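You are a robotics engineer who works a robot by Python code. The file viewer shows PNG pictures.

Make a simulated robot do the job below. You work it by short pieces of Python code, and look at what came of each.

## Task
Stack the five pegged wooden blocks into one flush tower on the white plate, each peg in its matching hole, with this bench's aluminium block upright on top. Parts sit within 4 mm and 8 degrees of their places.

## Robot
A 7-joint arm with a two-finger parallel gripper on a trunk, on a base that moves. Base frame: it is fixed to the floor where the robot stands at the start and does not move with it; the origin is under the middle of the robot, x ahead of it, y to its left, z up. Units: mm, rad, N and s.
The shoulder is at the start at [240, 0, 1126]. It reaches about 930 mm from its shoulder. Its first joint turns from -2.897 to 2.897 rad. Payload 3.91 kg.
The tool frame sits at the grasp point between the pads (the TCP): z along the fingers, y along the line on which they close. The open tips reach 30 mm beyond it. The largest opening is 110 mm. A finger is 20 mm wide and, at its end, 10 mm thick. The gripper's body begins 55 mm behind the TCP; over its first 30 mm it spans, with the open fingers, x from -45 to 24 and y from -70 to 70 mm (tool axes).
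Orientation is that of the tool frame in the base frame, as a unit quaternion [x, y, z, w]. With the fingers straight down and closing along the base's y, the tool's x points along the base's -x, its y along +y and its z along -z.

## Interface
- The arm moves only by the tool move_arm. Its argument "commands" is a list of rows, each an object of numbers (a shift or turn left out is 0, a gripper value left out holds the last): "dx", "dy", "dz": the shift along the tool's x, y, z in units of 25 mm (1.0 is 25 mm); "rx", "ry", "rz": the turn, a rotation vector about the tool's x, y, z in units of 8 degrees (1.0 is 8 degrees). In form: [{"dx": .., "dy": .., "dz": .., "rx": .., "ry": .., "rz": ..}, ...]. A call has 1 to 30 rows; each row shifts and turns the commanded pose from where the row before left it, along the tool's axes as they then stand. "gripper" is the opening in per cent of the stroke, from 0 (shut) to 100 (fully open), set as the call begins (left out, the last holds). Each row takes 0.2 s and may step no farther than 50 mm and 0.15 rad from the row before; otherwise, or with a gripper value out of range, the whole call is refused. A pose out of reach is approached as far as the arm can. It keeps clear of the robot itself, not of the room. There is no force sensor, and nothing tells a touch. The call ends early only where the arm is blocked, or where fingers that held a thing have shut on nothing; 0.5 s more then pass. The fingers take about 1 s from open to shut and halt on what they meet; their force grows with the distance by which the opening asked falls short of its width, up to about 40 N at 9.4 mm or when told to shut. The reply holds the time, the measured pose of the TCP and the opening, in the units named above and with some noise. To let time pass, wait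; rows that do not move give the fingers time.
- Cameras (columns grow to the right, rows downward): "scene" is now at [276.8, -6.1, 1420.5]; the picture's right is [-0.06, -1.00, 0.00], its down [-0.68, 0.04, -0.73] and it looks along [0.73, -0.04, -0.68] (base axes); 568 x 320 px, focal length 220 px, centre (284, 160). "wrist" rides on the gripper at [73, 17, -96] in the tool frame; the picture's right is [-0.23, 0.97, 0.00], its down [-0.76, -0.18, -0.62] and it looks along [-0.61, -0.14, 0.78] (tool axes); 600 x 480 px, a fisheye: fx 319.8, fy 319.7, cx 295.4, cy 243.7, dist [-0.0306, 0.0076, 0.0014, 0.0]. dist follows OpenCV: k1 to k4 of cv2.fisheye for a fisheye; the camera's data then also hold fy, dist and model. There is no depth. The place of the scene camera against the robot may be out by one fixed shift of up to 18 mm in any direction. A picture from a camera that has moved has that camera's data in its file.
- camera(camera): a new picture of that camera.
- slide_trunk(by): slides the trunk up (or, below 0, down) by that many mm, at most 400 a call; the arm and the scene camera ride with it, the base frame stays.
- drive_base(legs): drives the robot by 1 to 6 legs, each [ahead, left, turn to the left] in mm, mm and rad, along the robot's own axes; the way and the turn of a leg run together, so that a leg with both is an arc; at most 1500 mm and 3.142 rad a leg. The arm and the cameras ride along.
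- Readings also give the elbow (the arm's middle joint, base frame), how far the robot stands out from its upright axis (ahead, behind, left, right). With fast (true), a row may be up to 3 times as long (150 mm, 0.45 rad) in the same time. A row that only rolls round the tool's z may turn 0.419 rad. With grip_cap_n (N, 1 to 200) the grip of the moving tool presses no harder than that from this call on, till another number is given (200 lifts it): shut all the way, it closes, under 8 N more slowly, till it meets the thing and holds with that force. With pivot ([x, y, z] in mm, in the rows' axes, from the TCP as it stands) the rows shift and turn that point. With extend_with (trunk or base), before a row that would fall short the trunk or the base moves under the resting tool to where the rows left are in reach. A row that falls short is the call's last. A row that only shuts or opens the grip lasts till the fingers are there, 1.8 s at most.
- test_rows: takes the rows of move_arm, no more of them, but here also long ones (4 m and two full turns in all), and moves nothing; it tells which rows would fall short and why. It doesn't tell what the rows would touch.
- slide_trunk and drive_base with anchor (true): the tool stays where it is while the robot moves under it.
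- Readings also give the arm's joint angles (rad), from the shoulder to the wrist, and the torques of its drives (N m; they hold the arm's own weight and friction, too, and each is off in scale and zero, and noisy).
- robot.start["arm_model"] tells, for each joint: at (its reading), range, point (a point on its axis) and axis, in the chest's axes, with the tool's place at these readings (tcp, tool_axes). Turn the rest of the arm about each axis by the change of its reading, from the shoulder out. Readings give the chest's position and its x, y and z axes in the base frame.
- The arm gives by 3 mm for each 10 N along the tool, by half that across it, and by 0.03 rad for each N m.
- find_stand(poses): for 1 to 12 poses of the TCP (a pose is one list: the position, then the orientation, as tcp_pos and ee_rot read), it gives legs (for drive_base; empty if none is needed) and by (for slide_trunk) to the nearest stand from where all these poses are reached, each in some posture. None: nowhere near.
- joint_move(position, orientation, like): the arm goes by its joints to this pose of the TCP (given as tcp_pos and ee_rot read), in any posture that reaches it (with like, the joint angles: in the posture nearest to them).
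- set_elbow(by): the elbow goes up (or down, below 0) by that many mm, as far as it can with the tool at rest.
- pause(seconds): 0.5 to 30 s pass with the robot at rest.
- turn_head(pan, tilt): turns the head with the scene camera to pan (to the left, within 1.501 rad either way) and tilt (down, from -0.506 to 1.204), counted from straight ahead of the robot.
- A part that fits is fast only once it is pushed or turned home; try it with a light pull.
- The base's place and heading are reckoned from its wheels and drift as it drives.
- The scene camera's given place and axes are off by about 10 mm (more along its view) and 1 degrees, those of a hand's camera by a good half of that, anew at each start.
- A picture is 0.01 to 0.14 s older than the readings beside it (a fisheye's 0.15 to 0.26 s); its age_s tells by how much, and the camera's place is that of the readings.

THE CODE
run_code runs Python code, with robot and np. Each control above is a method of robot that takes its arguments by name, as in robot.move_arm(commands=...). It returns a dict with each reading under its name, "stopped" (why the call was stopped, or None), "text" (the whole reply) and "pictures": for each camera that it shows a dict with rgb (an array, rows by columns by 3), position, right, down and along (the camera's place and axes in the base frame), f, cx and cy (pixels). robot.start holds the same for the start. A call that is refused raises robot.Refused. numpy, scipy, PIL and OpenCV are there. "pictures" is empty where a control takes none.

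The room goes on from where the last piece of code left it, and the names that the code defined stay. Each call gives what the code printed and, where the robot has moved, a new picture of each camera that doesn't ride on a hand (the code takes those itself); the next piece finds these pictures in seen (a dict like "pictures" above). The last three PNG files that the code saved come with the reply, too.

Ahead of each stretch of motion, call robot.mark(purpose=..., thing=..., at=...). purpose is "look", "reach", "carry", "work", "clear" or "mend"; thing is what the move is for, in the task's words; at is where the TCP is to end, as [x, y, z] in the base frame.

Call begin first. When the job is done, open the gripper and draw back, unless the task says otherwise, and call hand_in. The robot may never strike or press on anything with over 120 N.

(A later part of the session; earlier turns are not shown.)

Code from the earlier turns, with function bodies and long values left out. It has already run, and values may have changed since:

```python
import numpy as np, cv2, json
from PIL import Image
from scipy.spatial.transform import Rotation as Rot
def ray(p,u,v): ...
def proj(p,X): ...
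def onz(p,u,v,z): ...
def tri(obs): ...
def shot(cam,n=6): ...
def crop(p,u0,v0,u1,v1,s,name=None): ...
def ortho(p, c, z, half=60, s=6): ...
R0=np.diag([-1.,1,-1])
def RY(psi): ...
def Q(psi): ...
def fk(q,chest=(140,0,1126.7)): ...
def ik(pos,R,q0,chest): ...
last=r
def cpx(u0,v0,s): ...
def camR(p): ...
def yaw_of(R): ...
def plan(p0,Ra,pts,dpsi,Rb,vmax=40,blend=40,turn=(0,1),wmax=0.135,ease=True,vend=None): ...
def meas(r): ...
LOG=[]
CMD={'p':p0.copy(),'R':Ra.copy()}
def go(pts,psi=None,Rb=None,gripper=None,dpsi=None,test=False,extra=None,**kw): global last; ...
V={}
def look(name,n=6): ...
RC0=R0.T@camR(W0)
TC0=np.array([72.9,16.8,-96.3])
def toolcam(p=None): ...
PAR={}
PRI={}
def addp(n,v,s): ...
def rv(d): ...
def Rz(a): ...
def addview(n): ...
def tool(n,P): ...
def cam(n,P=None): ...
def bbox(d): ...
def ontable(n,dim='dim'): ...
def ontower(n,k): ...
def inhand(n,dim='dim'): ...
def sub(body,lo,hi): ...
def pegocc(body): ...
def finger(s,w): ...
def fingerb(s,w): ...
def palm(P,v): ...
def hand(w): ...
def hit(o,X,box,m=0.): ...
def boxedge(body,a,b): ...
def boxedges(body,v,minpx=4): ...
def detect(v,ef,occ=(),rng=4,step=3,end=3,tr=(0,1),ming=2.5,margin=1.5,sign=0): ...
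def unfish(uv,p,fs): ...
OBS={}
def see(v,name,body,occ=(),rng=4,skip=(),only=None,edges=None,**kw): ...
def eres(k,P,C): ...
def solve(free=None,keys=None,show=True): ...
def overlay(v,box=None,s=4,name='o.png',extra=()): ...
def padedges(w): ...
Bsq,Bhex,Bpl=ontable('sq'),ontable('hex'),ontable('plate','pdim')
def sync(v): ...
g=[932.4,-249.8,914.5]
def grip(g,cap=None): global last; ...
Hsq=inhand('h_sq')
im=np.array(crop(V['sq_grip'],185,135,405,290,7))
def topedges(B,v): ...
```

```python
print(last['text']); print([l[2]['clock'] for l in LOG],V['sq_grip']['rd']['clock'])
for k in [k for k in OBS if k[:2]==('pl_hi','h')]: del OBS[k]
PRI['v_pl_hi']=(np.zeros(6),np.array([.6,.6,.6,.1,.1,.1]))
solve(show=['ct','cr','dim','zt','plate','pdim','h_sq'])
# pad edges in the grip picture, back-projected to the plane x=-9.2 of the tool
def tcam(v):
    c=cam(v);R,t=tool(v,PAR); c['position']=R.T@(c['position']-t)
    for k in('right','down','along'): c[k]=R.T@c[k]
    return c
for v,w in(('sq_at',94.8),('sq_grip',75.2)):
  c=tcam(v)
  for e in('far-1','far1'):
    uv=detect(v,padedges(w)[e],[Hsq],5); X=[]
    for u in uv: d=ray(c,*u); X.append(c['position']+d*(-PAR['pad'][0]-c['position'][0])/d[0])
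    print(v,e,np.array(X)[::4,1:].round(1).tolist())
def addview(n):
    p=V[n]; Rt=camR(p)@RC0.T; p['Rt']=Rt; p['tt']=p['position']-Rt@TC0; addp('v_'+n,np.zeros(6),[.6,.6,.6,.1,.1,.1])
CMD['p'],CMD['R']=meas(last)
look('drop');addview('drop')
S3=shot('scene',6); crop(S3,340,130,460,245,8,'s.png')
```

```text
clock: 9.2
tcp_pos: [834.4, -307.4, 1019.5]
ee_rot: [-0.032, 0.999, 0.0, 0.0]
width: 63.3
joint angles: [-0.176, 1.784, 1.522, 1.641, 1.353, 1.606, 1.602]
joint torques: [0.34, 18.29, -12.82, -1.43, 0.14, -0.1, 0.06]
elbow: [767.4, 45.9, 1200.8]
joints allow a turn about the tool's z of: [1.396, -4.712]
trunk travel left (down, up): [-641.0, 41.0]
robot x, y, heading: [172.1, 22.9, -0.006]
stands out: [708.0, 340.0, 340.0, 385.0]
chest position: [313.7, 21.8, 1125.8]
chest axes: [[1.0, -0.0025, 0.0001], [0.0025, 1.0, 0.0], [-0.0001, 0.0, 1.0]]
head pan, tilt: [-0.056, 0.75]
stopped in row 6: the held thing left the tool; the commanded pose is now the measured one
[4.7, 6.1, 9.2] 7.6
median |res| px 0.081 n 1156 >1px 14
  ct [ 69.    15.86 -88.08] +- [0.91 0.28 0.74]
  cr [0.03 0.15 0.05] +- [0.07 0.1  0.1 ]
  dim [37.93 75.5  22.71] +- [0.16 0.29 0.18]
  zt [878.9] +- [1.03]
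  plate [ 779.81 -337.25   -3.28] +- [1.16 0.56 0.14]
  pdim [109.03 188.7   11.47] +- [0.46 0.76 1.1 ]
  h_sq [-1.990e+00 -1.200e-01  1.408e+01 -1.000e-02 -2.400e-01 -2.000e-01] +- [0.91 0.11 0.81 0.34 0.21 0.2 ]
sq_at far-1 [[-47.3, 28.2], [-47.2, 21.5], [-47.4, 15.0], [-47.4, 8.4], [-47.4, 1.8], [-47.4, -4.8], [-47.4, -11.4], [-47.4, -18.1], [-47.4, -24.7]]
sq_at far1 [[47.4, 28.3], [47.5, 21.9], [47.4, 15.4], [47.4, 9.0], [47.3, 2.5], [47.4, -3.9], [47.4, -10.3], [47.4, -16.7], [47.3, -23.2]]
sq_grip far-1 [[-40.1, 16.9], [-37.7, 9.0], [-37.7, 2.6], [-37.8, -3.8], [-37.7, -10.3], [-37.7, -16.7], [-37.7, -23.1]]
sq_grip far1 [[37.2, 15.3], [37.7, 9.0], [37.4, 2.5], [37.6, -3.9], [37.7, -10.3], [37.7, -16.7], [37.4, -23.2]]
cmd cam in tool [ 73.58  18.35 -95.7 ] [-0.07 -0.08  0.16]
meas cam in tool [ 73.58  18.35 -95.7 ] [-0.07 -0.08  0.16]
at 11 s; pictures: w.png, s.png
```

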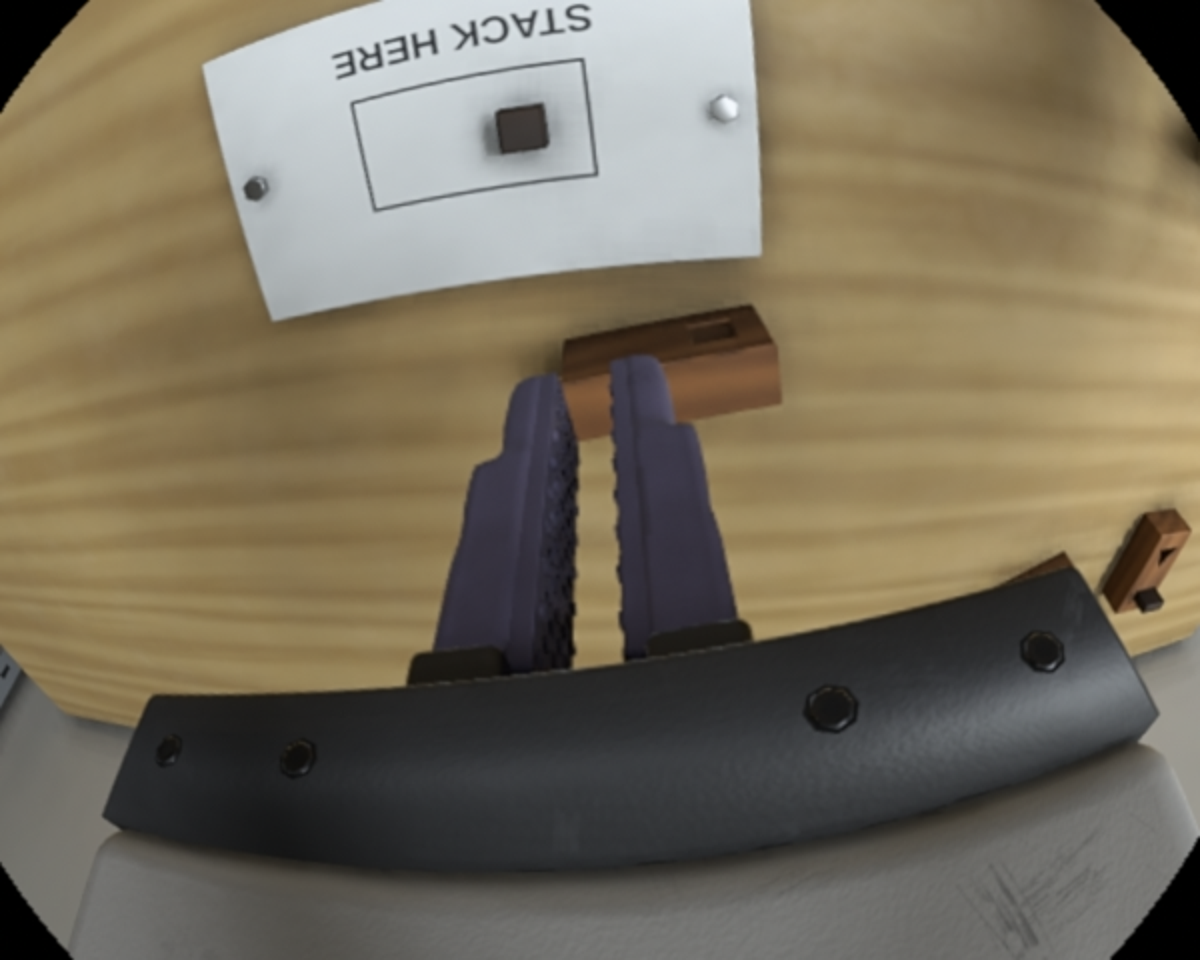

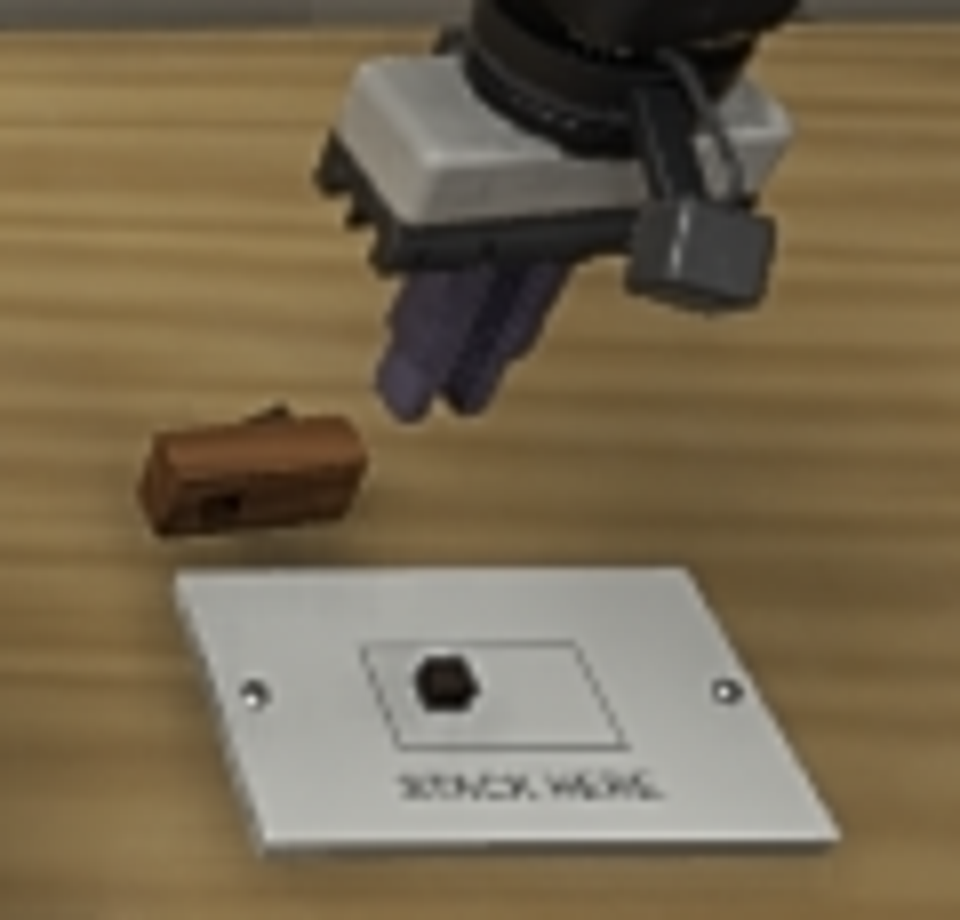

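```python
c=cam('drop'); X=np.array([onz(c,u/2-.25,v/2-.25,PAR['zt'][0]+37.9) for u,v in[(562,382),(776,343),(781,403),(578,441)]]); print(X.round(1))
addp('fall',[X[2:,0].mean(),X[2:,1].mean(),898,3,90,0],[20,20,3,20,3,3])
Bf=lambda P,v:(Rz(P['fall'][3])@rv([P['fall'][5],0,0])@rv([0,P['fall'][4],0]),P['fall'][:3],*bbox(P['dim']))
for rng in(6,3):
    see('drop','fall',Bf,hand(10),rng); see('drop','plate',Bpl,[],rng,edges=topedges(Bpl,'drop'))
    for k in [k for k in OBS if k[0]=='pl_hi']: del OBS[k]
    solve(show=['fall','zt','plate','pdim','v_drop'])
overlay('drop',(230,110,420,250),7)
def rect(v,body,z,half=(30,50),s=12,gam=.7):
    R,t,_,_=body(PAR,v); gx=(np.arange(int(2*half[0]*s))+.5)/s-half[0]; gy=(np.arange(int(2*half[1]*s))+.5)/s-half[1]
    L=np.stack([gx[:,None]+0*gy[None],gy[None]+0*gx[:,None],np.full((len(gx),len(gy)),float(z))],-1); c=cam(v)
    uv=proj(c,L@R.T+t).astype(np.float32); im=cv2.remap(c['rgb'],uv[...,0],uv[...,1],cv2.INTER_CUBIC); im=(255*(im/255.)**gam).astype(np.uint8)
    for x in range(-int(half[0])//5*5,int(half[0])+1,5):
        for y in range(-int(half[1])//5*5,int(half[1])+1,5):
            cv2.circle(im,(int((y+half[1])*s),int((x+half[0])*s)),2 if (x==0 or y==0) else 1,(0,255,255) if (x%10==0 and y%10==0) else (255,0,0),-1)
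    return im  # right = body +y, down = body +x, dots every 5 mm
Image.fromarray(np.vstack([rect('drop',Bpl,0,(25,50)),rect('sq_grip',Hsq,0,(25,50),gam=.5)])).save('r.png')
Image.fromarray(np.vstack([rect('drop',Bpl,13,(25,50)),rect('sq_grip',Hsq,13,(25,50),gam=.5)])).save('r2.png')
```

```text
[[ 865.8 -322.   916.8]
 [ 861.8 -248.3  916.8]
 [ 886.  -246.9  916.8]
 [ 890.6 -321.   916.8]]
median |res| px 0.095 n 1241 >1px 17
  zt [878.41] +- [0.97]
  plate [ 779.56 -337.25   -3.27] +- [1.16 0.56 0.14]
  pdim [108.99 188.66  12.01] +- [0.46 0.76 1.1 ]
  v_drop [ 0.11 -0.15  0.22 -0.02  0.01  0.02] +- [0.54 0.44 0.46 0.09 0.1  0.09]
  fall [ 8.8768e+02 -2.8463e+02  8.9881e+02  3.4300e+00  8.8900e+01  2.9000e-01] +- [1.15 0.5  1.27 0.4  0.34 0.61]
median |res| px 0.097 n 1242 >1px 14
  zt [878.41] +- [0.97]
  plate [ 779.55 -337.25   -3.27] +- [1.16 0.56 0.14]
  pdim [108.99 188.65  12.05] +- [0.46 0.76 1.1 ]
  v_drop [ 0.11 -0.15  0.23 -0.02  0.01  0.02] +- [0.54 0.44 0.46 0.09 0.1  0.09]
  fall [ 8.8781e+02 -2.8464e+02  8.9863e+02  3.4000e+00  8.8990e+01 -1.4000e-01] +- [1.15 0.5  1.26 0.37 0.34 0.57]
at 11 s; pictures: o.png, r.png, r2.png
```

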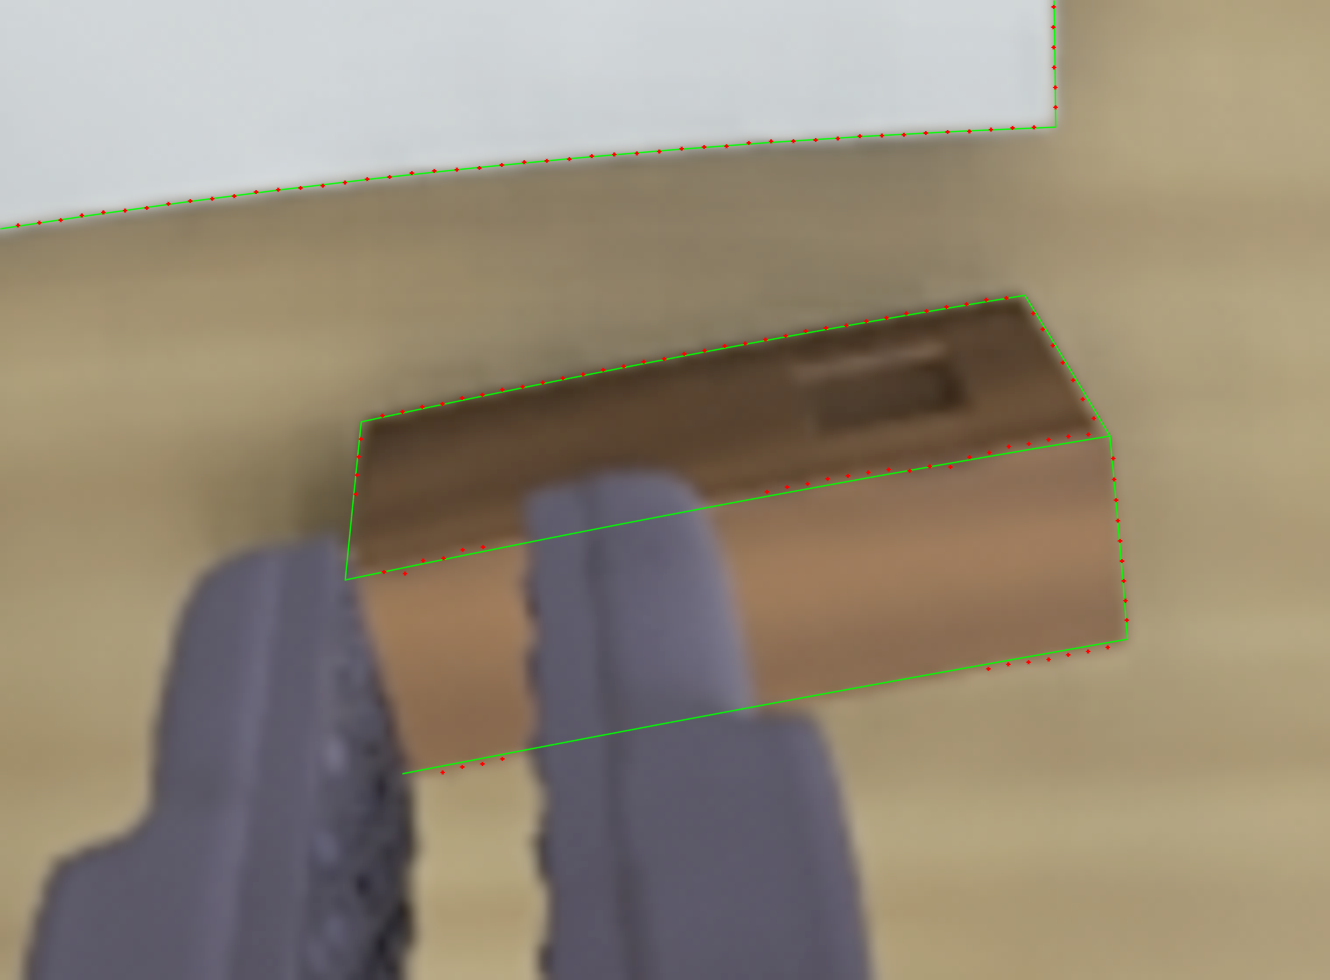

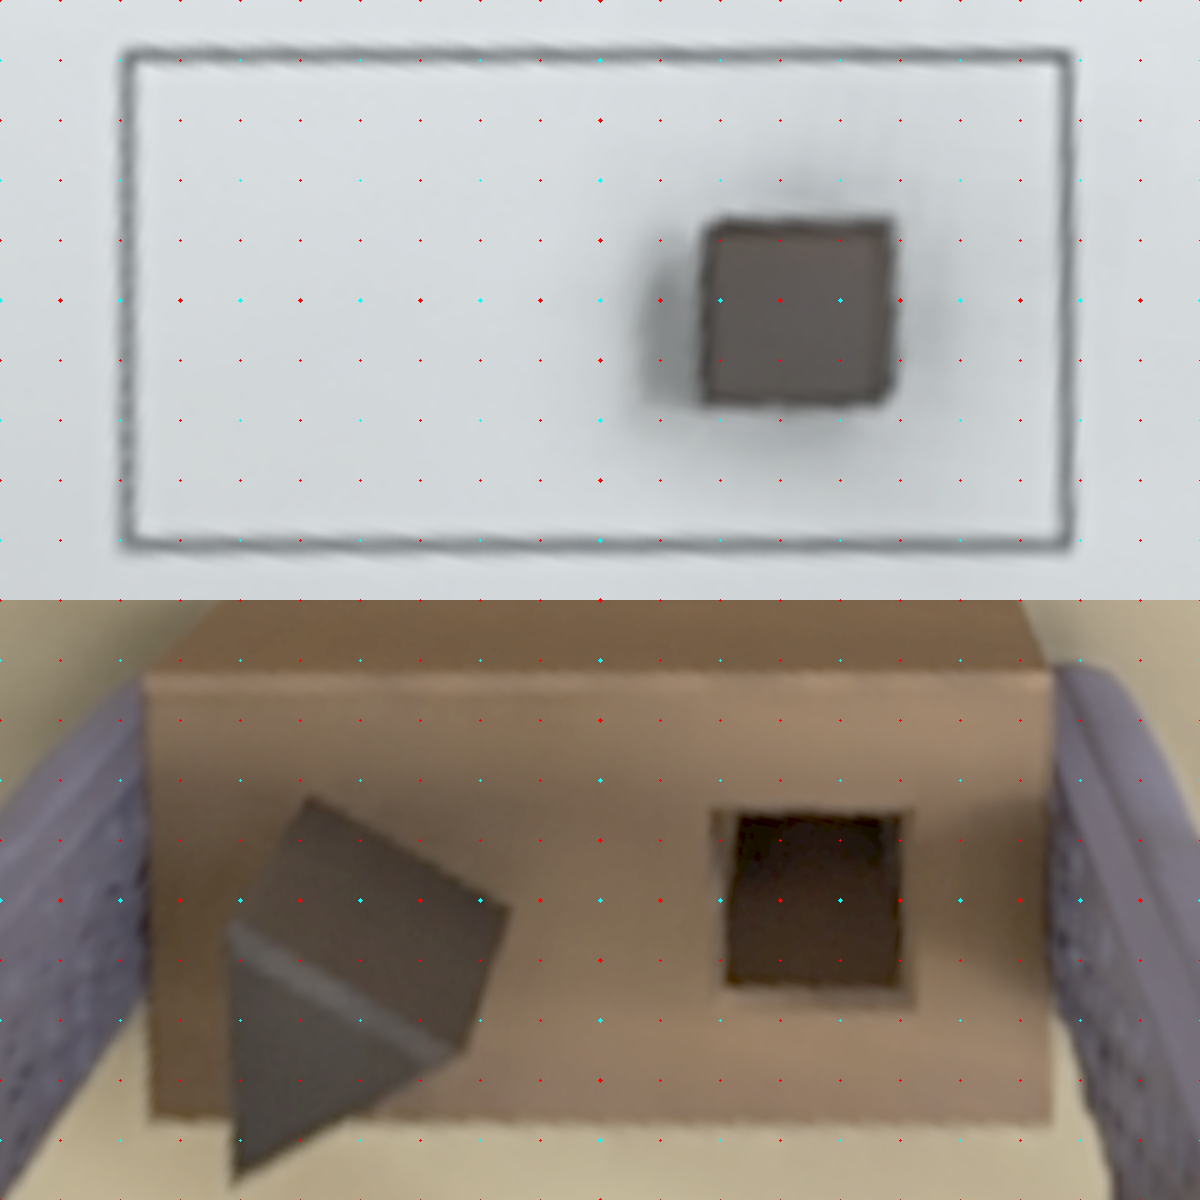

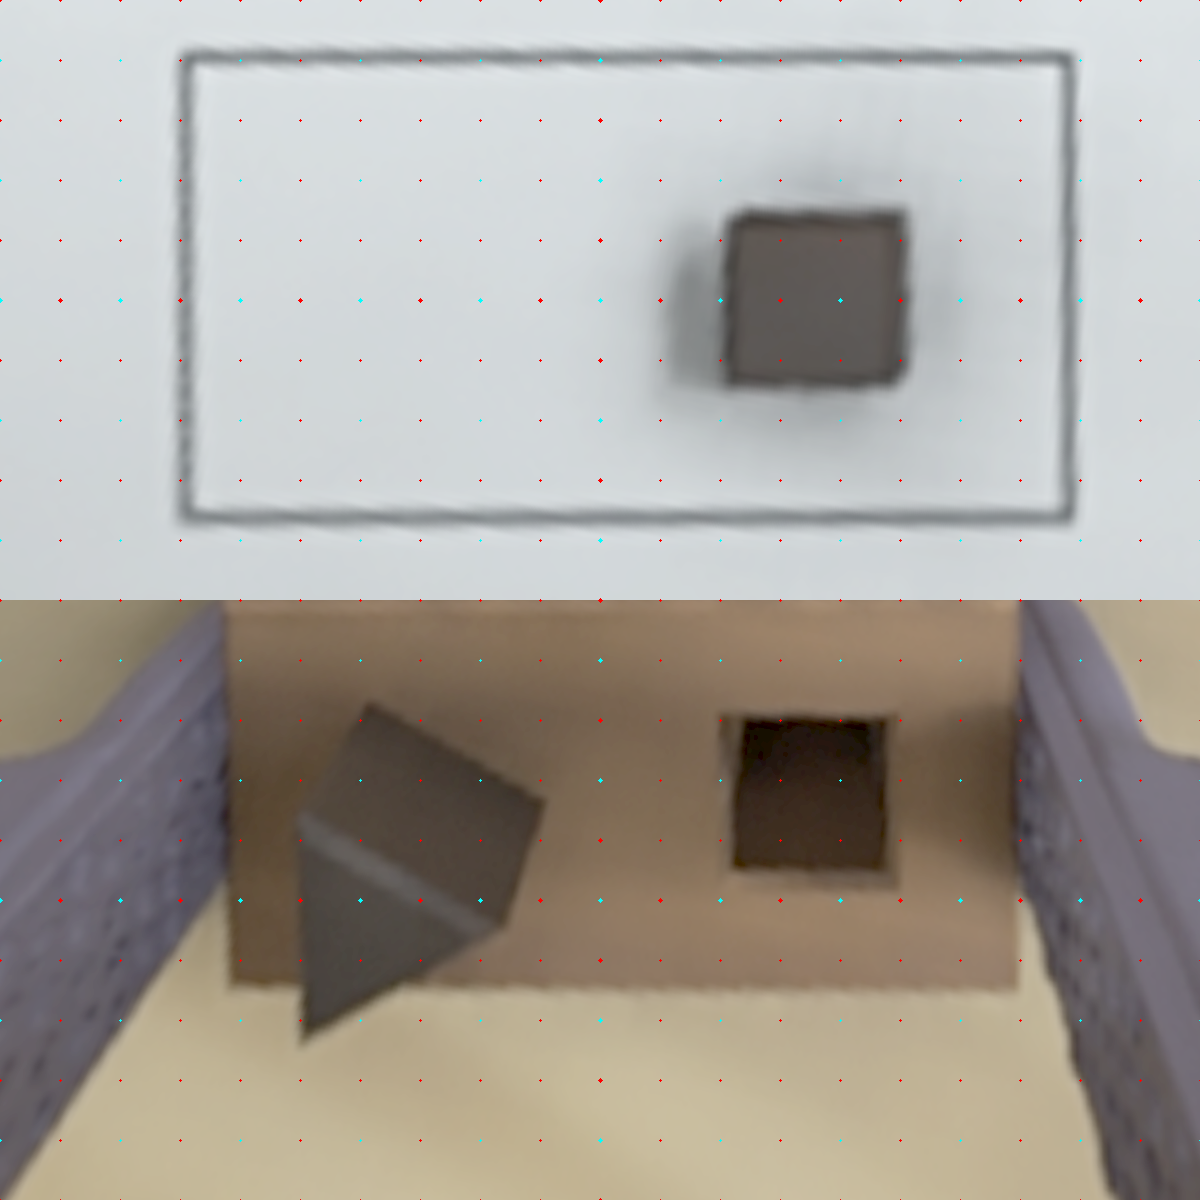

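```python
np.set_printoptions(suppress=True,linewidth=150)
for k in [k for k in OBS if k[1]=='fall']: del OBS[k]
solve(show=['zt','pdim','plate'])
cb=np.array([876.3,-285.3,898.]); Rp=Rz(3.4)@rv([0,45,0])@R0
gp=cb-Rp[:,2]*25.5; pre=gp-Rp[:,2]*50
Rq=Rz(-3.3)@rv([0,-45,0])@R0; gq=np.array([779.6,-337.3,902.5])-Rq[:,2]*25.5
print(gp,pre,gq)
r1=plan(CMD['p'],CMD['R'],[pre+[-10,0,35],pre],0,Rp); r2=plan(pre,Rp,[gp],0,Rp); r3=plan(gp,Rp,[gp+[0,0,35],gq+[0,0,35]],-6.7,Rq); r4=plan(gq+[0,0,35],Rq,[gq],0,Rq)
print(len(r1),len(r2),len(r3),len(r4)); print(robot.test_rows(commands=r1+r2+r3+r4)['text'])
```

```text
median |res| px 0.083 n 1156 >1px 14
  zt [878.88] +- [1.03]
  plate [ 779.79 -337.24   -3.27] +- [1.16 0.56 0.14]
  pdim [109.02 188.68  11.51] +- [0.46 0.76 1.1 ]
[ 894.29948487 -284.23063356  916.03122292] [ 929.59259244 -282.13383661  951.38656198] [ 761.59867615 -336.2620502   920.53122292]
8 2 15 1
would fall short: row 8 (row 8: joint 6 at its end (1 is at the shoulder); short by 7.0 mm and 0.035 rad; another posture of the arm reaches the last pose; with extend_with the robot looks for a place from which the rows are in reach)
at 11 s; pictures: scene
```

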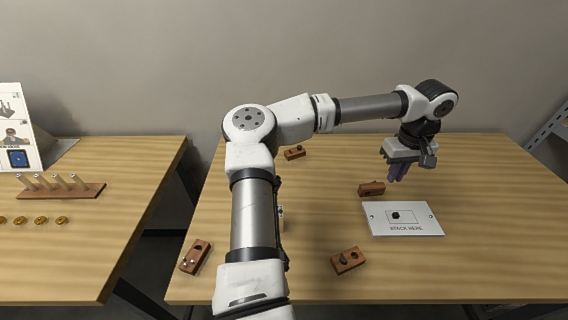

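```python
for th in(45,43,41):
    Rp=Rz(3.4)@rv([0,th,0])@R0; gp=cb-Rp[:,2]*25.5; pre=gp+[-4,0,40]
    Rq=Rz(-3.3)@rv([0,th-90,0])@R0; gq=np.array([779.6,-337.3,902.5])-Rq[:,2]*25.5
    r1=plan(CMD['p'],CMD['R'],[pre+[-8,0,35],pre],0,Rp); r2=plan(pre,Rp,[gp],0,Rp); r3=plan(gp,Rp,[gp+[0,0,35],gq+[0,0,35]],-6.7,Rq); r4=plan(gq+[0,0,35],Rq,[gq],0,Rq)
    print(th,robot.test_rows(commands=r1+r2+r3+r4)['text'])
```

```text
45 every row is in reach
43 every row is in reach
41 every row is in reach
at 11 s; pictures: scene
```

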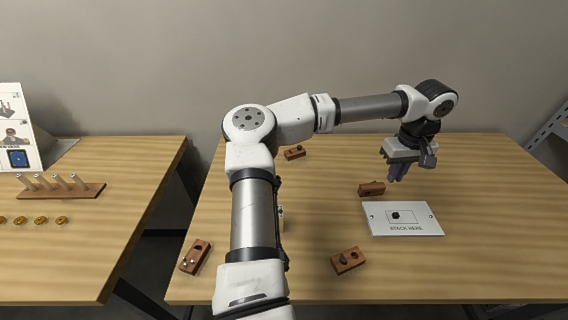

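```python
th=44; Rp=Rz(3.4)@rv([0,th,0])@R0; gp=cb-Rp[:,2]*25.5; pre=gp+[-4,0,40]
_go=go
def go(*a,**k):
    r=_go(*a,**k)
    if r is None and not k.get('test'): raise RuntimeError('not in reach')
    if r is not None and r['stopped']:
        CMD['p'],CMD['R']=meas(r); raise RuntimeError(r['stopped'])
    return r
robot.mark(purpose='mend',thing='wooden block with the square hole',at=list(gp.round(1)))
go([pre+[-8,0,35],pre],Rb=Rp,gripper=90,extra=dict(grip_cap_n=200))
look('re_pre');addview('re_pre')
```

```text
8 rows; stopped None tcp [ 889.6 -282.7  956. ] err [-0.4  1.5 -0.3] rot err deg [0.29 0.1  0.07] w 99.2 
 q [0.026, 1.574, 1.66, 0.841, 0.869, 1.951, 2.103] tq [0.29, 23.19, -9.75, -0.26, -0.53, 0.31, -0.07] elbow [773.1, -27.9, 1123.9] chest [313.7, 21.7, 1125.6] []
cmd cam in tool [ 74.29  17.44 -94.88] [-0.05  0.   -0.42]
meas cam in tool [ 74.38  16.47 -95.18] [ 0.11 -0.08 -0.17]
at 13 s; pictures: scene, w.png
```

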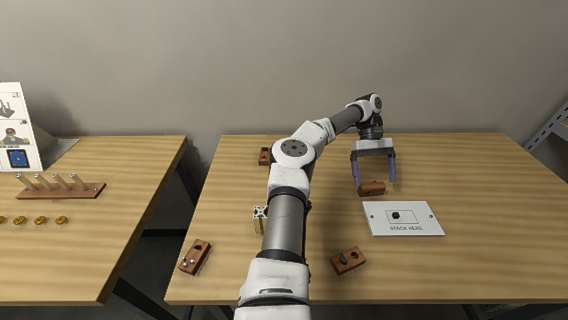

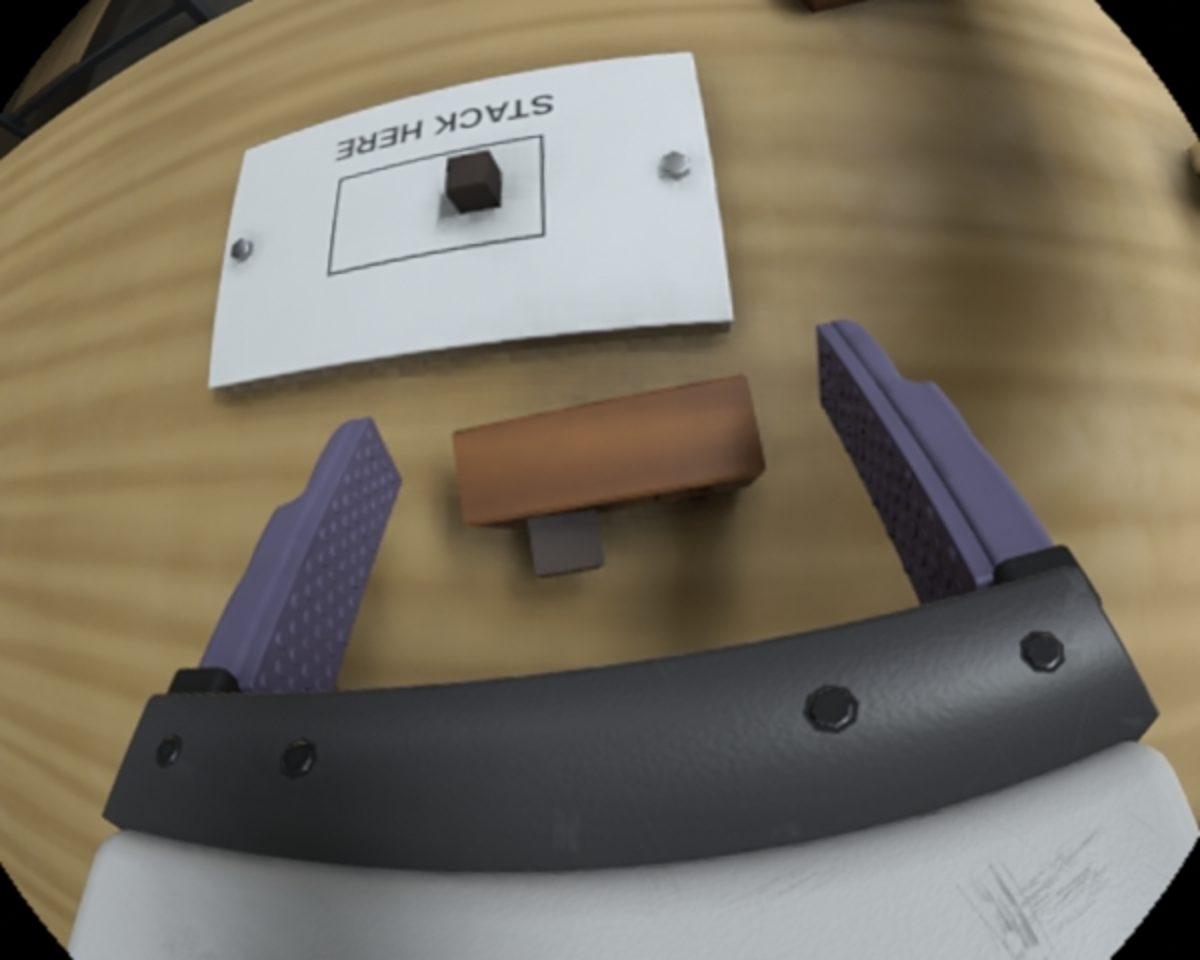

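```python
def enh(p,box,s,gam=.6,top=255.,name='w.png'):
    im=np.array(crop(p,*box,s)); im=(255*np.clip(im/top,0,1)**gam).astype(np.uint8)
    if name: Image.fromarray(im).save(name)
    return im
enh(V['re_pre'],(215,175,395,300),8)
for rng in(6,3):
    see('re_pre','plate',Bpl,[],rng,edges=topedges(Bpl,'re_pre')); see('re_pre','pad',None,edges=padedges(99.2),rng=3)
    solve(show=[n for n in PAR if n not in('fall',)] if rng==3 else False)
overlay('re_pre',(95,15,395,215),5)
c=cam('re_pre'); X=np.array([onz(c,u/2-.25,v/2-.25,917) for u,v in[(453,433),(746,375),(765,467),(465,523)]]); print(X.round(1))
```

```text
median |res| px 0.094 n 1492 >1px 13
  ct [ 70.    16.04 -88.66] +- [0.73 0.22 0.68]
  cr [0.08 0.17 0.11] +- [0.06 0.08 0.08]
  dim [37.93 75.53 22.73] +- [0.16 0.29 0.17]
  zt [879.32] +- [0.95]
  pad [ 8.32 29.4 ] +- [0.69 0.64]
  fs [0.9999] +- [0.]
  sq [ 931.73 -251.02   26.22] +- [0.8  0.41 0.13]
  hex [ 670.31 -154.84  199.19] +- [0.76 0.48 0.3 ]
  plate [ 777.64 -337.16   -3.25] +- [0.78 0.43 0.1 ]
  pdim [108.51 187.62  13.07] +- [0.34 0.57 0.81]
  v_w1 [ 0.27 -0.22 -0.02  0.03 -0.04 -0.01] +- [0.55 0.5  0.52 0.08 0.08 0.08]
  v_sq_pre [-0.01 -0.72 -0.4  -0.02  0.02 -0.02] +- [0.41 0.37 0.41 0.09 0.09 0.09]
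  v_sq_at [-0.33  0.77 -0.2   0.03 -0.    0.01] +- [0.42 0.38 0.41 0.09 0.09 0.09]
  v_sq_grip [ 0.  0.  0. -0.  0.  0.] +- [0.6 0.6 0.6 0.1 0.1 0.1]
  h_sq [-0.92 -0.11 13.53 -0.05 -0.24 -0.25] +- [0.73 0.11 0.74 0.33 0.2  0.19]
  v_pl_hi [0. 0. 0. 0. 0. 0.] +- [0.6 0.6 0.6 0.1 0.1 0.1]
  v_drop [-0.59 -0.13  0.35 -0.03  0.06  0.03] +- [0.42 0.38 0.42 0.09 0.09 0.08]
  v_re_pre [ 0.65  0.29  0.27 -0.06 -0.03 -0.04] +- [0.53 0.36 0.5  0.09 0.09 0.08]
[[ 865.  -323.5  917. ]
 [ 860.3 -248.5  917. ]
 [ 883.2 -247.1  917. ]
 [ 888.4 -322.1  917. ]]
at 13 s; pictures: w.png, o.png
```

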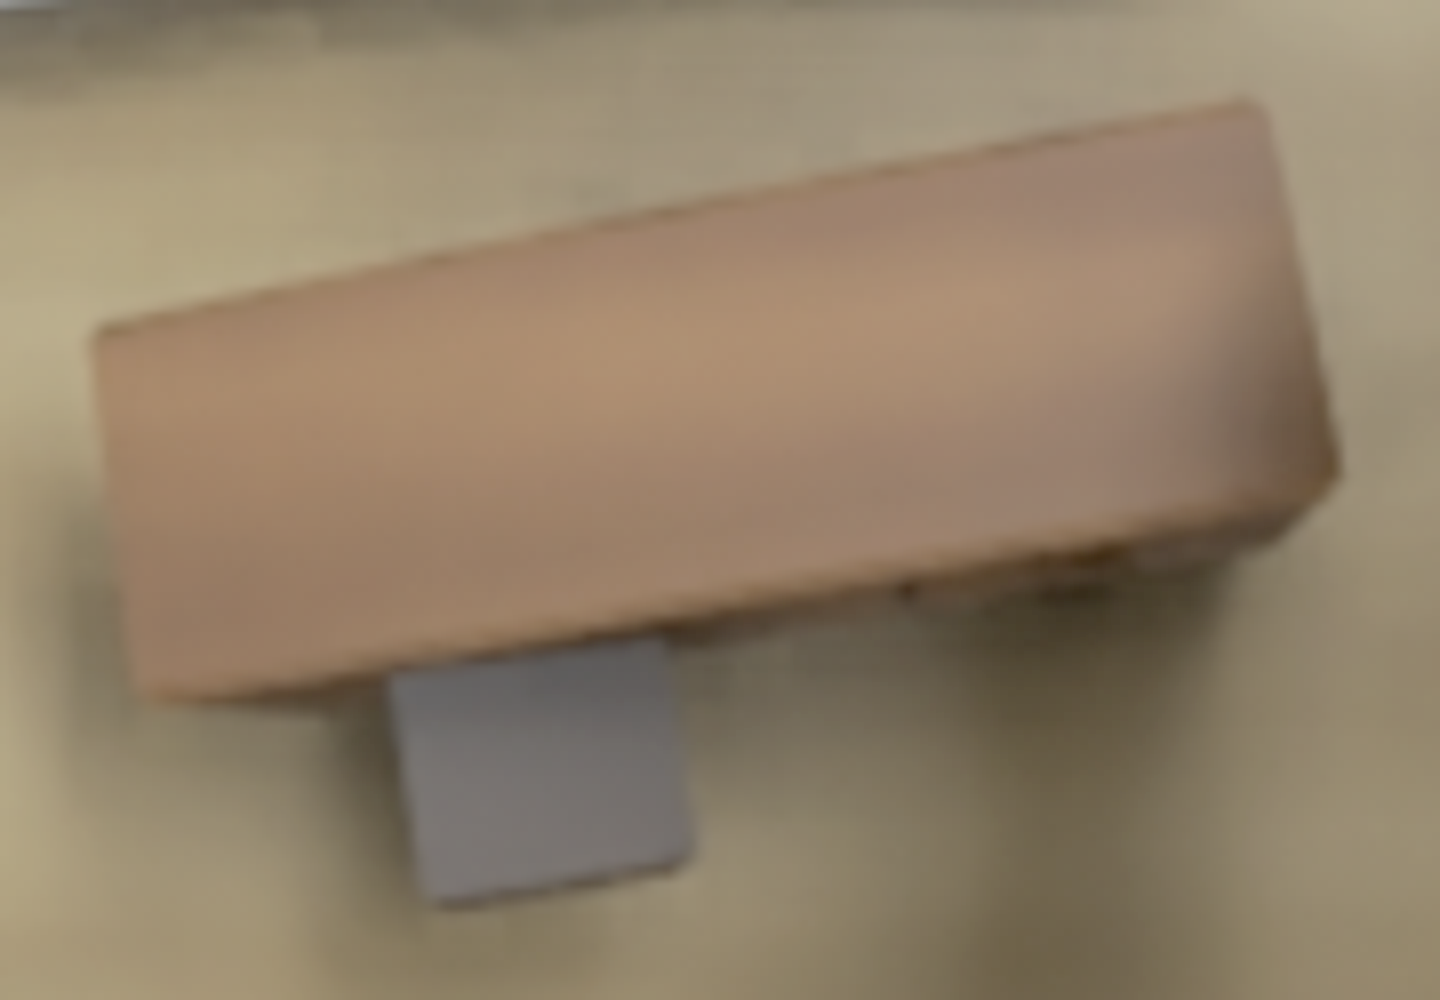

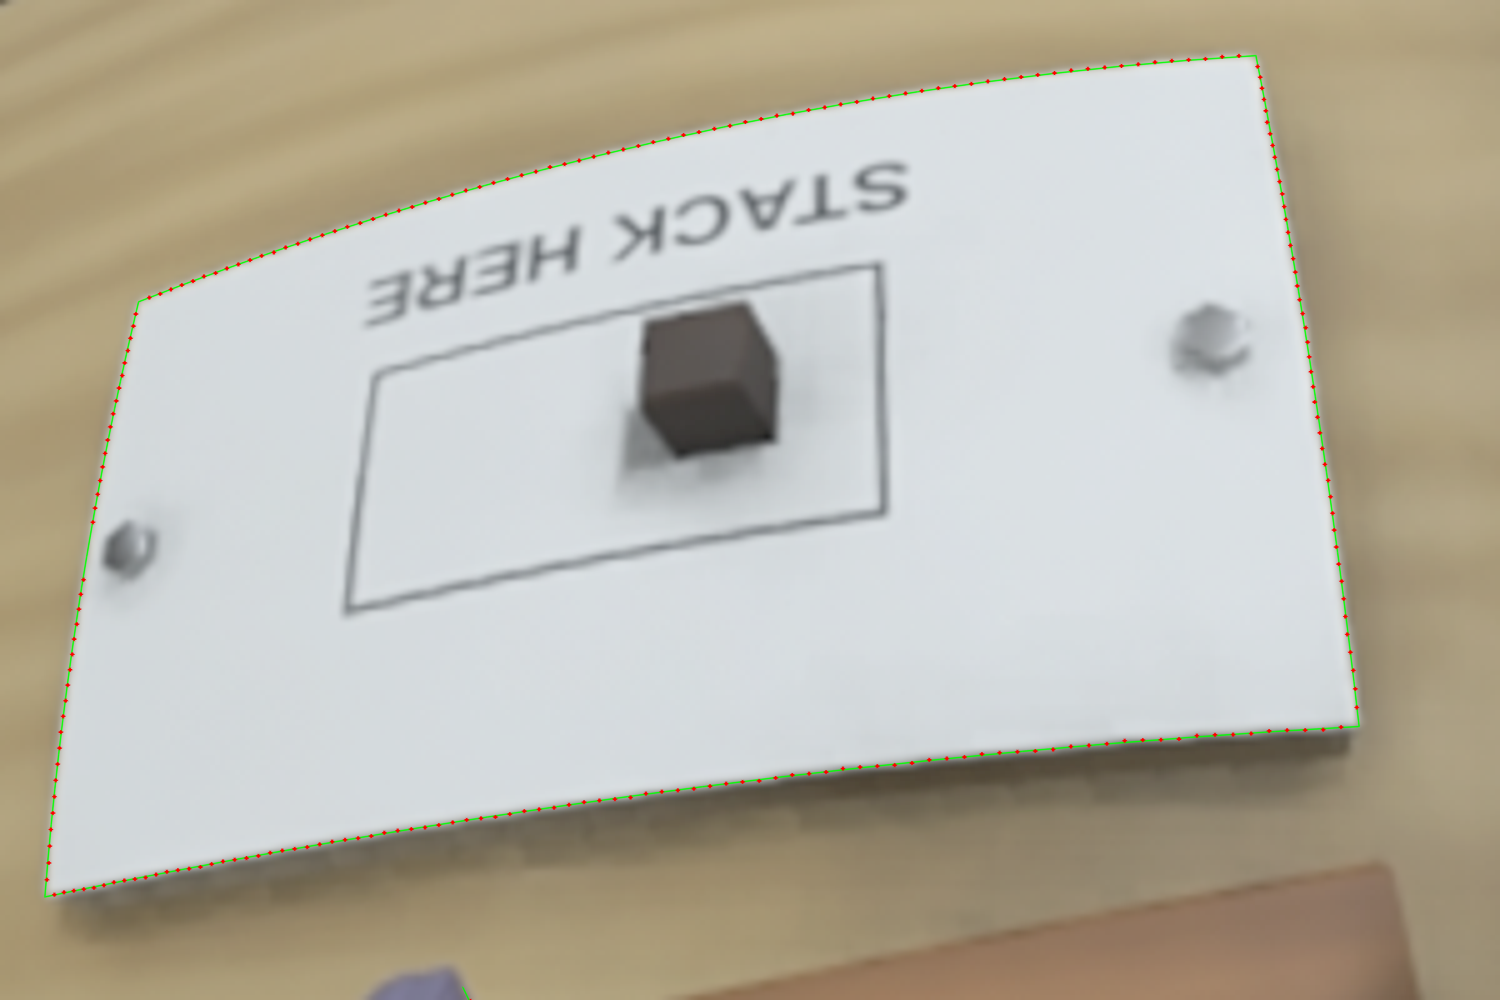

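```python
cb=np.array([874.6,-285.8,898.2]); Rp=Rz(3.7)@rv([0,th,0])@R0; gp=cb-Rp[:,2]*25.5
robot.mark(purpose='mend',thing='wooden block with the square hole',at=list(gp.round(1)))
go([gp],Rb=Rp,vmax=18)
def grip(g,n=2,cap=None):
    global last
    a=dict(commands=[{'dx':0}]*n,gripper=g)
    if cap: a['grip_cap_n']=cap
    last=robot.move_arm(**a); print('grip',last['stopped'],last['width'],last['tcp_pos'],last['joint torques'],last['clock'])
grip(0,1)
look('re_grip');addview('re_grip')
addp('h_re',[0,0,17,0,46,0],[10,5,10,2,3,3]); PAR['h_re'][:3]=Rp.T@(cb+[11.4,.7,0]-gp); Hre=inhand('h_re')
for rng in(8,3):
    see('re_grip','h',Hre,[pegocc(Hre)],rng); solve(['h_re'],[k for k in OBS if k[0]=='re_grip'])
overlay('re_grip',(170,125,420,320),6)
```

```text
4 rows; stopped None tcp [ 892.9 -282.3  915.3] err [ 0.6  2.4 -1.2] rot err deg [ 0.33 -0.05 -0.13] w 99.2 
 q [0.049, 1.517, 1.681, 0.789, 0.915, 1.923, 2.157] tq [0.51, 24.0, -8.89, -0.25, -0.56, 0.3, -0.01] elbow [769.6, -32.7, 1102.0] chest [313.7, 21.8, 1125.6] []
grip None 74.9 [892.8, -282.4, 915.4] [0.17, 23.65, -9.07, -0.53, -0.6, 0.39, 0.04] 15.6
cmd cam in tool [ 70.32  17.06 -95.93] [-0.08 -0.08  0.03]
meas cam in tool [ 71.36  14.56 -96.51] [-0.14  0.08 -0.12]
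median |res| px 1.287 n 184 >1px 108
  h_re [-6.34 -0.08 17.9  -0.53 51.1   0.58] +- [0.14 0.12 0.25 0.18 0.51 0.8 ]
median |res| px 0.582 n 189 >1px 67
  h_re [-6.21 -0.   18.2  -0.75 52.71  1.09] +- [0.12 0.11 0.18 0.09 0.15 0.66]
at 16 s; pictures: scene, w.png, o.png
```

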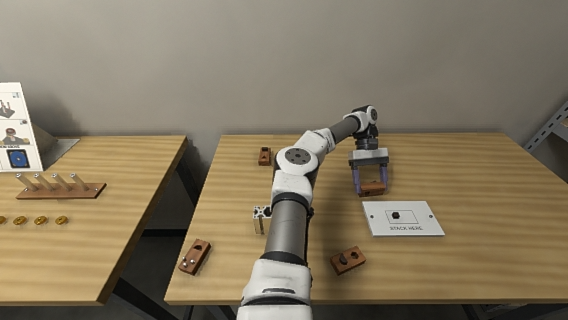

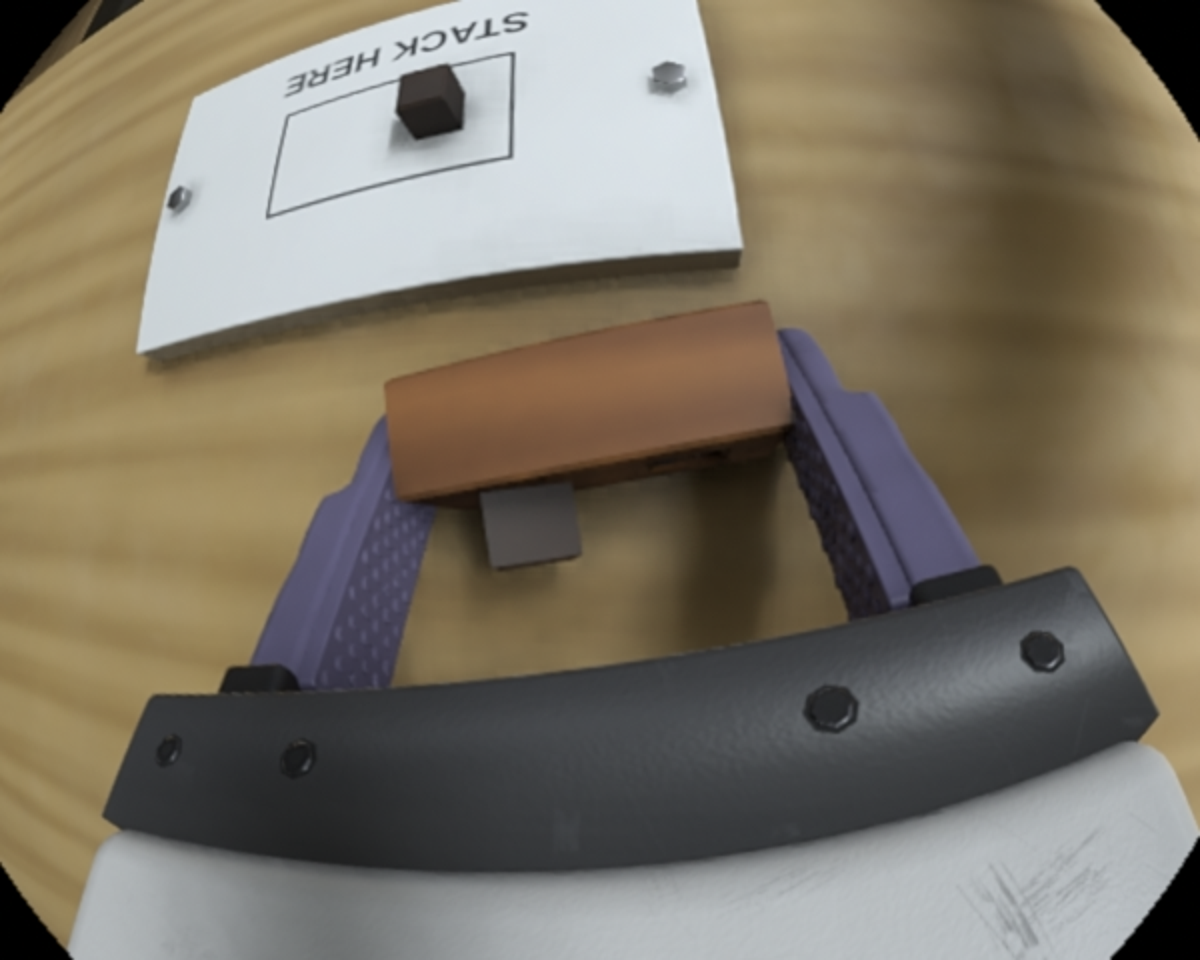

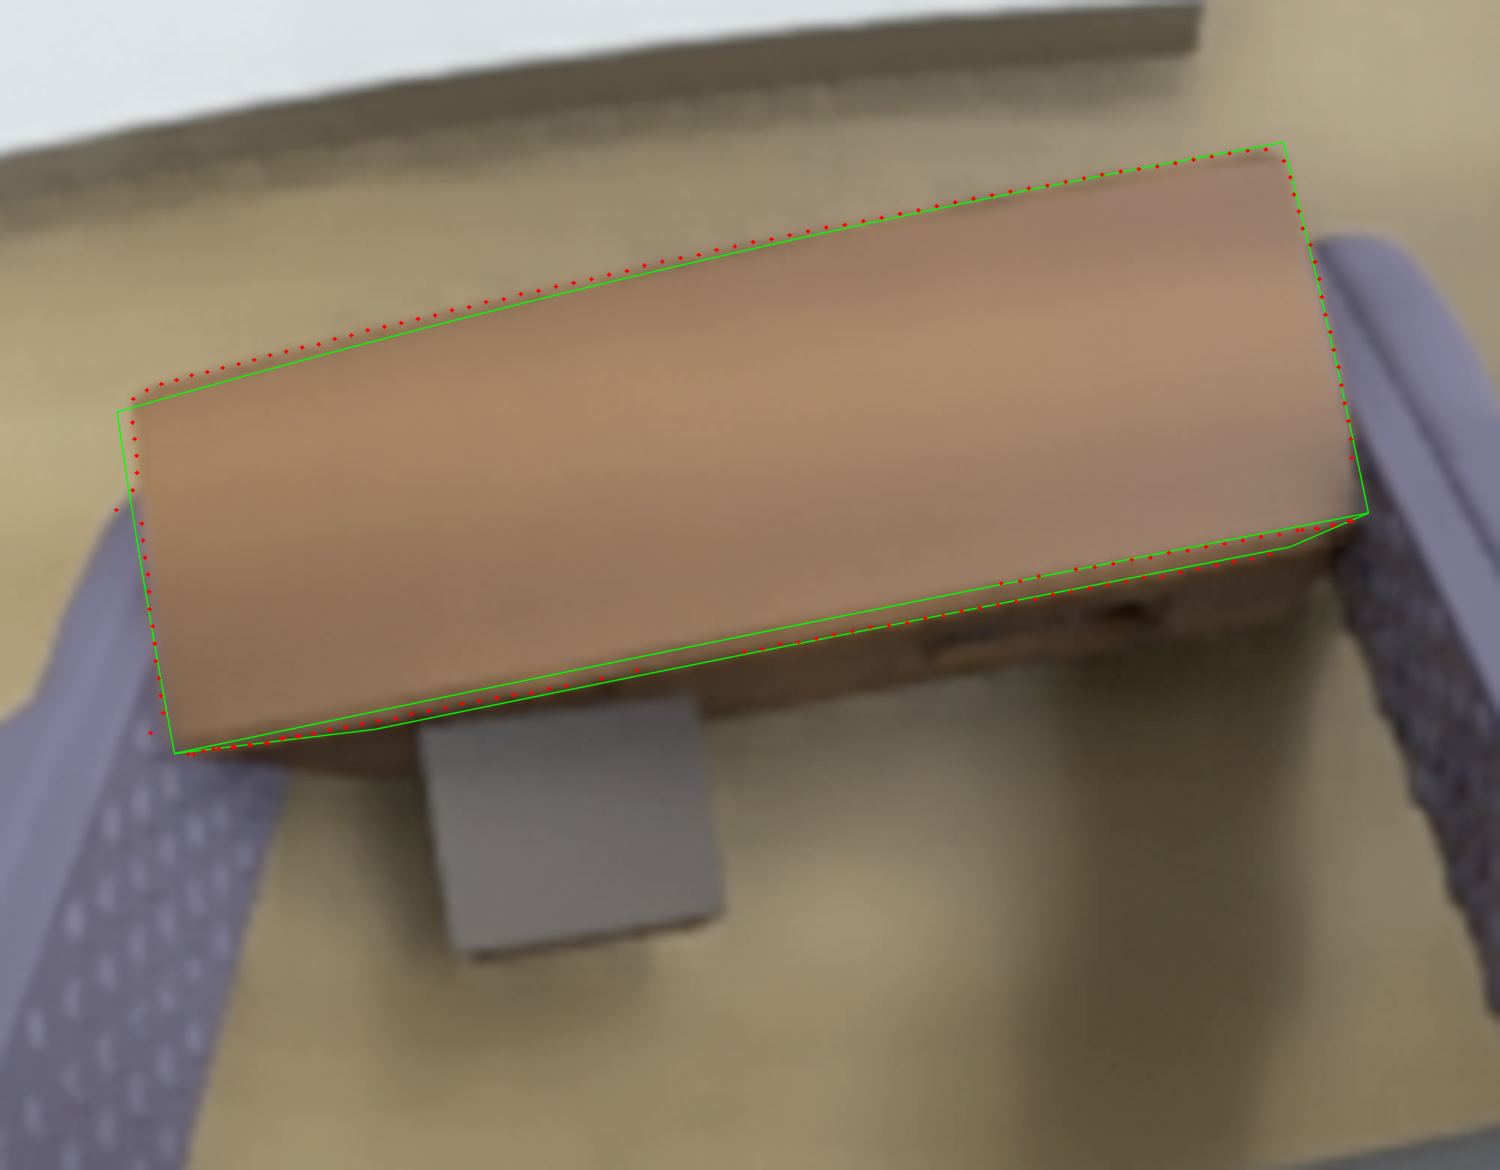

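```python
addp('ch',0.8,0.3); PAR['dim'][2]=24.2; PAR['zt'][0]-=0.8; PAR['h_sq'][2]-=.8; PAR['pdim'][2]+=.8
CH=set()
def cham(b): CH.add(b); return b
for b in(Bsq,Bhex,Hsq,Hre,Bf): cham(b)
def chedge(body,a,b,mode):
    a=np.array(a);b=np.array(b)
    def f(P,v,C=None):
        if C is None: B=body(P,v)
        else:
            if (id(body),v) not in C: C[(id(body),v)]=body(P,v)
            B=C[(id(body),v)]
        R,t,l,h=B; c=P['ch'][0]*np.array([0,0,1.] if mode=='s' else [1.,1,0]); l=l+c;h=h-c
        return t+R@np.where(a,h,l),t+R@np.where(b,h,l)
    return f
_boxedges=boxedges
def boxedges(body,v,minpx=4):
    E=_boxedges(body,v,minpx)
    if body not in CH: return E
    R,t,l,h=body(PAR,v); o=R.T@(cam(v)['position']-t)
    for e in list(E):
        a=[int(c=='+') for c in e]; b=[int(c!='-') for c in e]; mode='s'
        if e[2]!='*':
            i=0 if e[1]=='*' else 1; p=np.where(a,h,l); ds=(o[i]-p[i])*(2*a[i]-1); dz=(o[2]-p[2])*(2*a[2]-1); chv=ds+dz>0
            if ds>0 and dz>0: mode='s'
            elif ds>0: mode='t' if chv else 's'
            else: mode='s' if chv else 't'
        E[e]=chedge(body,a,b,mode)
    return E
addp('ppeg',[0,17.6,14.3,14],[1,1,1,3]); Bpp=cham(lambda P,v:(Rz(P['plate'][2]),np.r_[P['plate'][:2],P['zt'][0]+P['pdim'][2]+P['ppeg'][3]]+Rz(P['plate'][2])@[P['ppeg'][0],P['ppeg'][1],0],*bbox([P['ppeg'][2],P['ppeg'][2],P['ppeg'][3]+P['ch'][0]])))
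addp('fall',[886.2,-284.6,3.8],10); Bf=cham(lambda P,v:(Rz(P['fall'][2])@rv([0,90,0]),np.r_[P['fall'][:2],P['zt'][0]+P['dim'][0]/2],*bbox(P['dim'])))
addp('h_re',[-7,0,16.5,0,46,0],[10,.5,10,1,3,1])
for rng in(4,2.5):
    see('sq_pre','sq',Bsq,[pegocc(Bsq)],3);see('w1','sq',Bsq,[pegocc(Bsq)],2.5); see('w1','hex',Bhex,[pegocc(Bhex)],2.5)
    see('sq_at','sq',Bsq,[pegocc(Bsq)]+hand(95),3);see('sq_grip','h',Hsq,[pegocc(Hsq)],3)
    see('drop','fall',Bf,hand(12),3,skip=['-*-']); see('re_pre','fall',Bf,[pegocc(Bf)],rng,skip=['-*+']); see('re_grip','h',Hre,[pegocc(Hre)],rng,skip=['-*+'])
    see('re_grip','plate',Bpl,[],rng+1)
    for v in('drop','re_pre','re_grip'): see(v,'ppeg',Bpp,[],rng,ming=8)
    solve(show=list(PAR) if rng<3 else False)
overlay('re_grip',(60,0,420,300),4); overlay('re_pre',(150,50,400,300),5,'o2.png')
```

```text
median |res| px 0.111 n 2195 >1px 66
  ct [ 70.77  16.08 -88.84] +- [0.6  0.19 0.61]
  cr [0.08 0.06 0.12] +- [0.05 0.07 0.07]
  dim [38.01 75.43 22.83] +- [0.13 0.2  0.18]
  zt [879.92] +- [0.61]
  pad [ 7.76 29.16] +- [0.58 0.56]
  fs [1.0005] +- [0.]
  sq [ 931.11 -251.17   26.24] +- [0.63 0.37 0.12]
  hex [ 669.82 -154.87  199.11] +- [0.66 0.44 0.3 ]
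  plate [ 778.08 -337.7    -3.33] +- [0.61 0.37 0.09]
  pdim [108.84 188.37  11.31] +- [0.3  0.49 0.19]
  v_w1 [ 0.03 -0.21 -0.16  0.05 -0.   -0.05] +- [0.55 0.48 0.51 0.08 0.08 0.08]
  v_sq_pre [-0.24 -0.73 -0.22 -0.02  0.03 -0.02] +- [0.38 0.36 0.36 0.09 0.09 0.09]
  v_sq_at [-0.44  0.84  0.02  0.04 -0.02  0.02] +- [0.37 0.35 0.36 0.09 0.09 0.09]
  v_sq_grip [ 0.  0.  0.  0. -0.  0.] +- [0.6 0.6 0.6 0.1 0.1 0.1]
  h_sq [-0.37 -0.09 13.07 -0.02 -0.17 -0.24] +- [0.58 0.1  0.56 0.33 0.2  0.19]
  v_pl_hi [0. 0. 0. 0. 0. 0.] +- [0.6 0.6 0.6 0.1 0.1 0.1]
  v_drop [-0.36 -0.36 -0.15 -0.06  0.01  0.12] +- [0.36 0.32 0.35 0.08 0.09 0.07]
  fall [ 886.04 -285.01    3.61] +- [0.64 0.3  0.15]
  v_re_pre [ 1.74 -0.01 -0.11 -0.06 -0.11 -0.11] +- [0.38 0.3  0.39 0.07 0.08 0.07]
  v_re_grip [-0.73  0.47  0.62 -0.03  0.07 -0.01] +- [0.38 0.31 0.41 0.08 0.08 0.07]
  h_re [-6.29 -0.15 15.76 -0.03 43.01 -0.18] +- [0.59 0.08 0.55 0.17 0.27 0.33]
  ch [0.16] +- [0.12]
  ppeg [-0.2  17.58 14.12 14.98] +- [0.1  0.12 0.09 0.2 ]
at 16 s; pictures: o.png, o2.png
```

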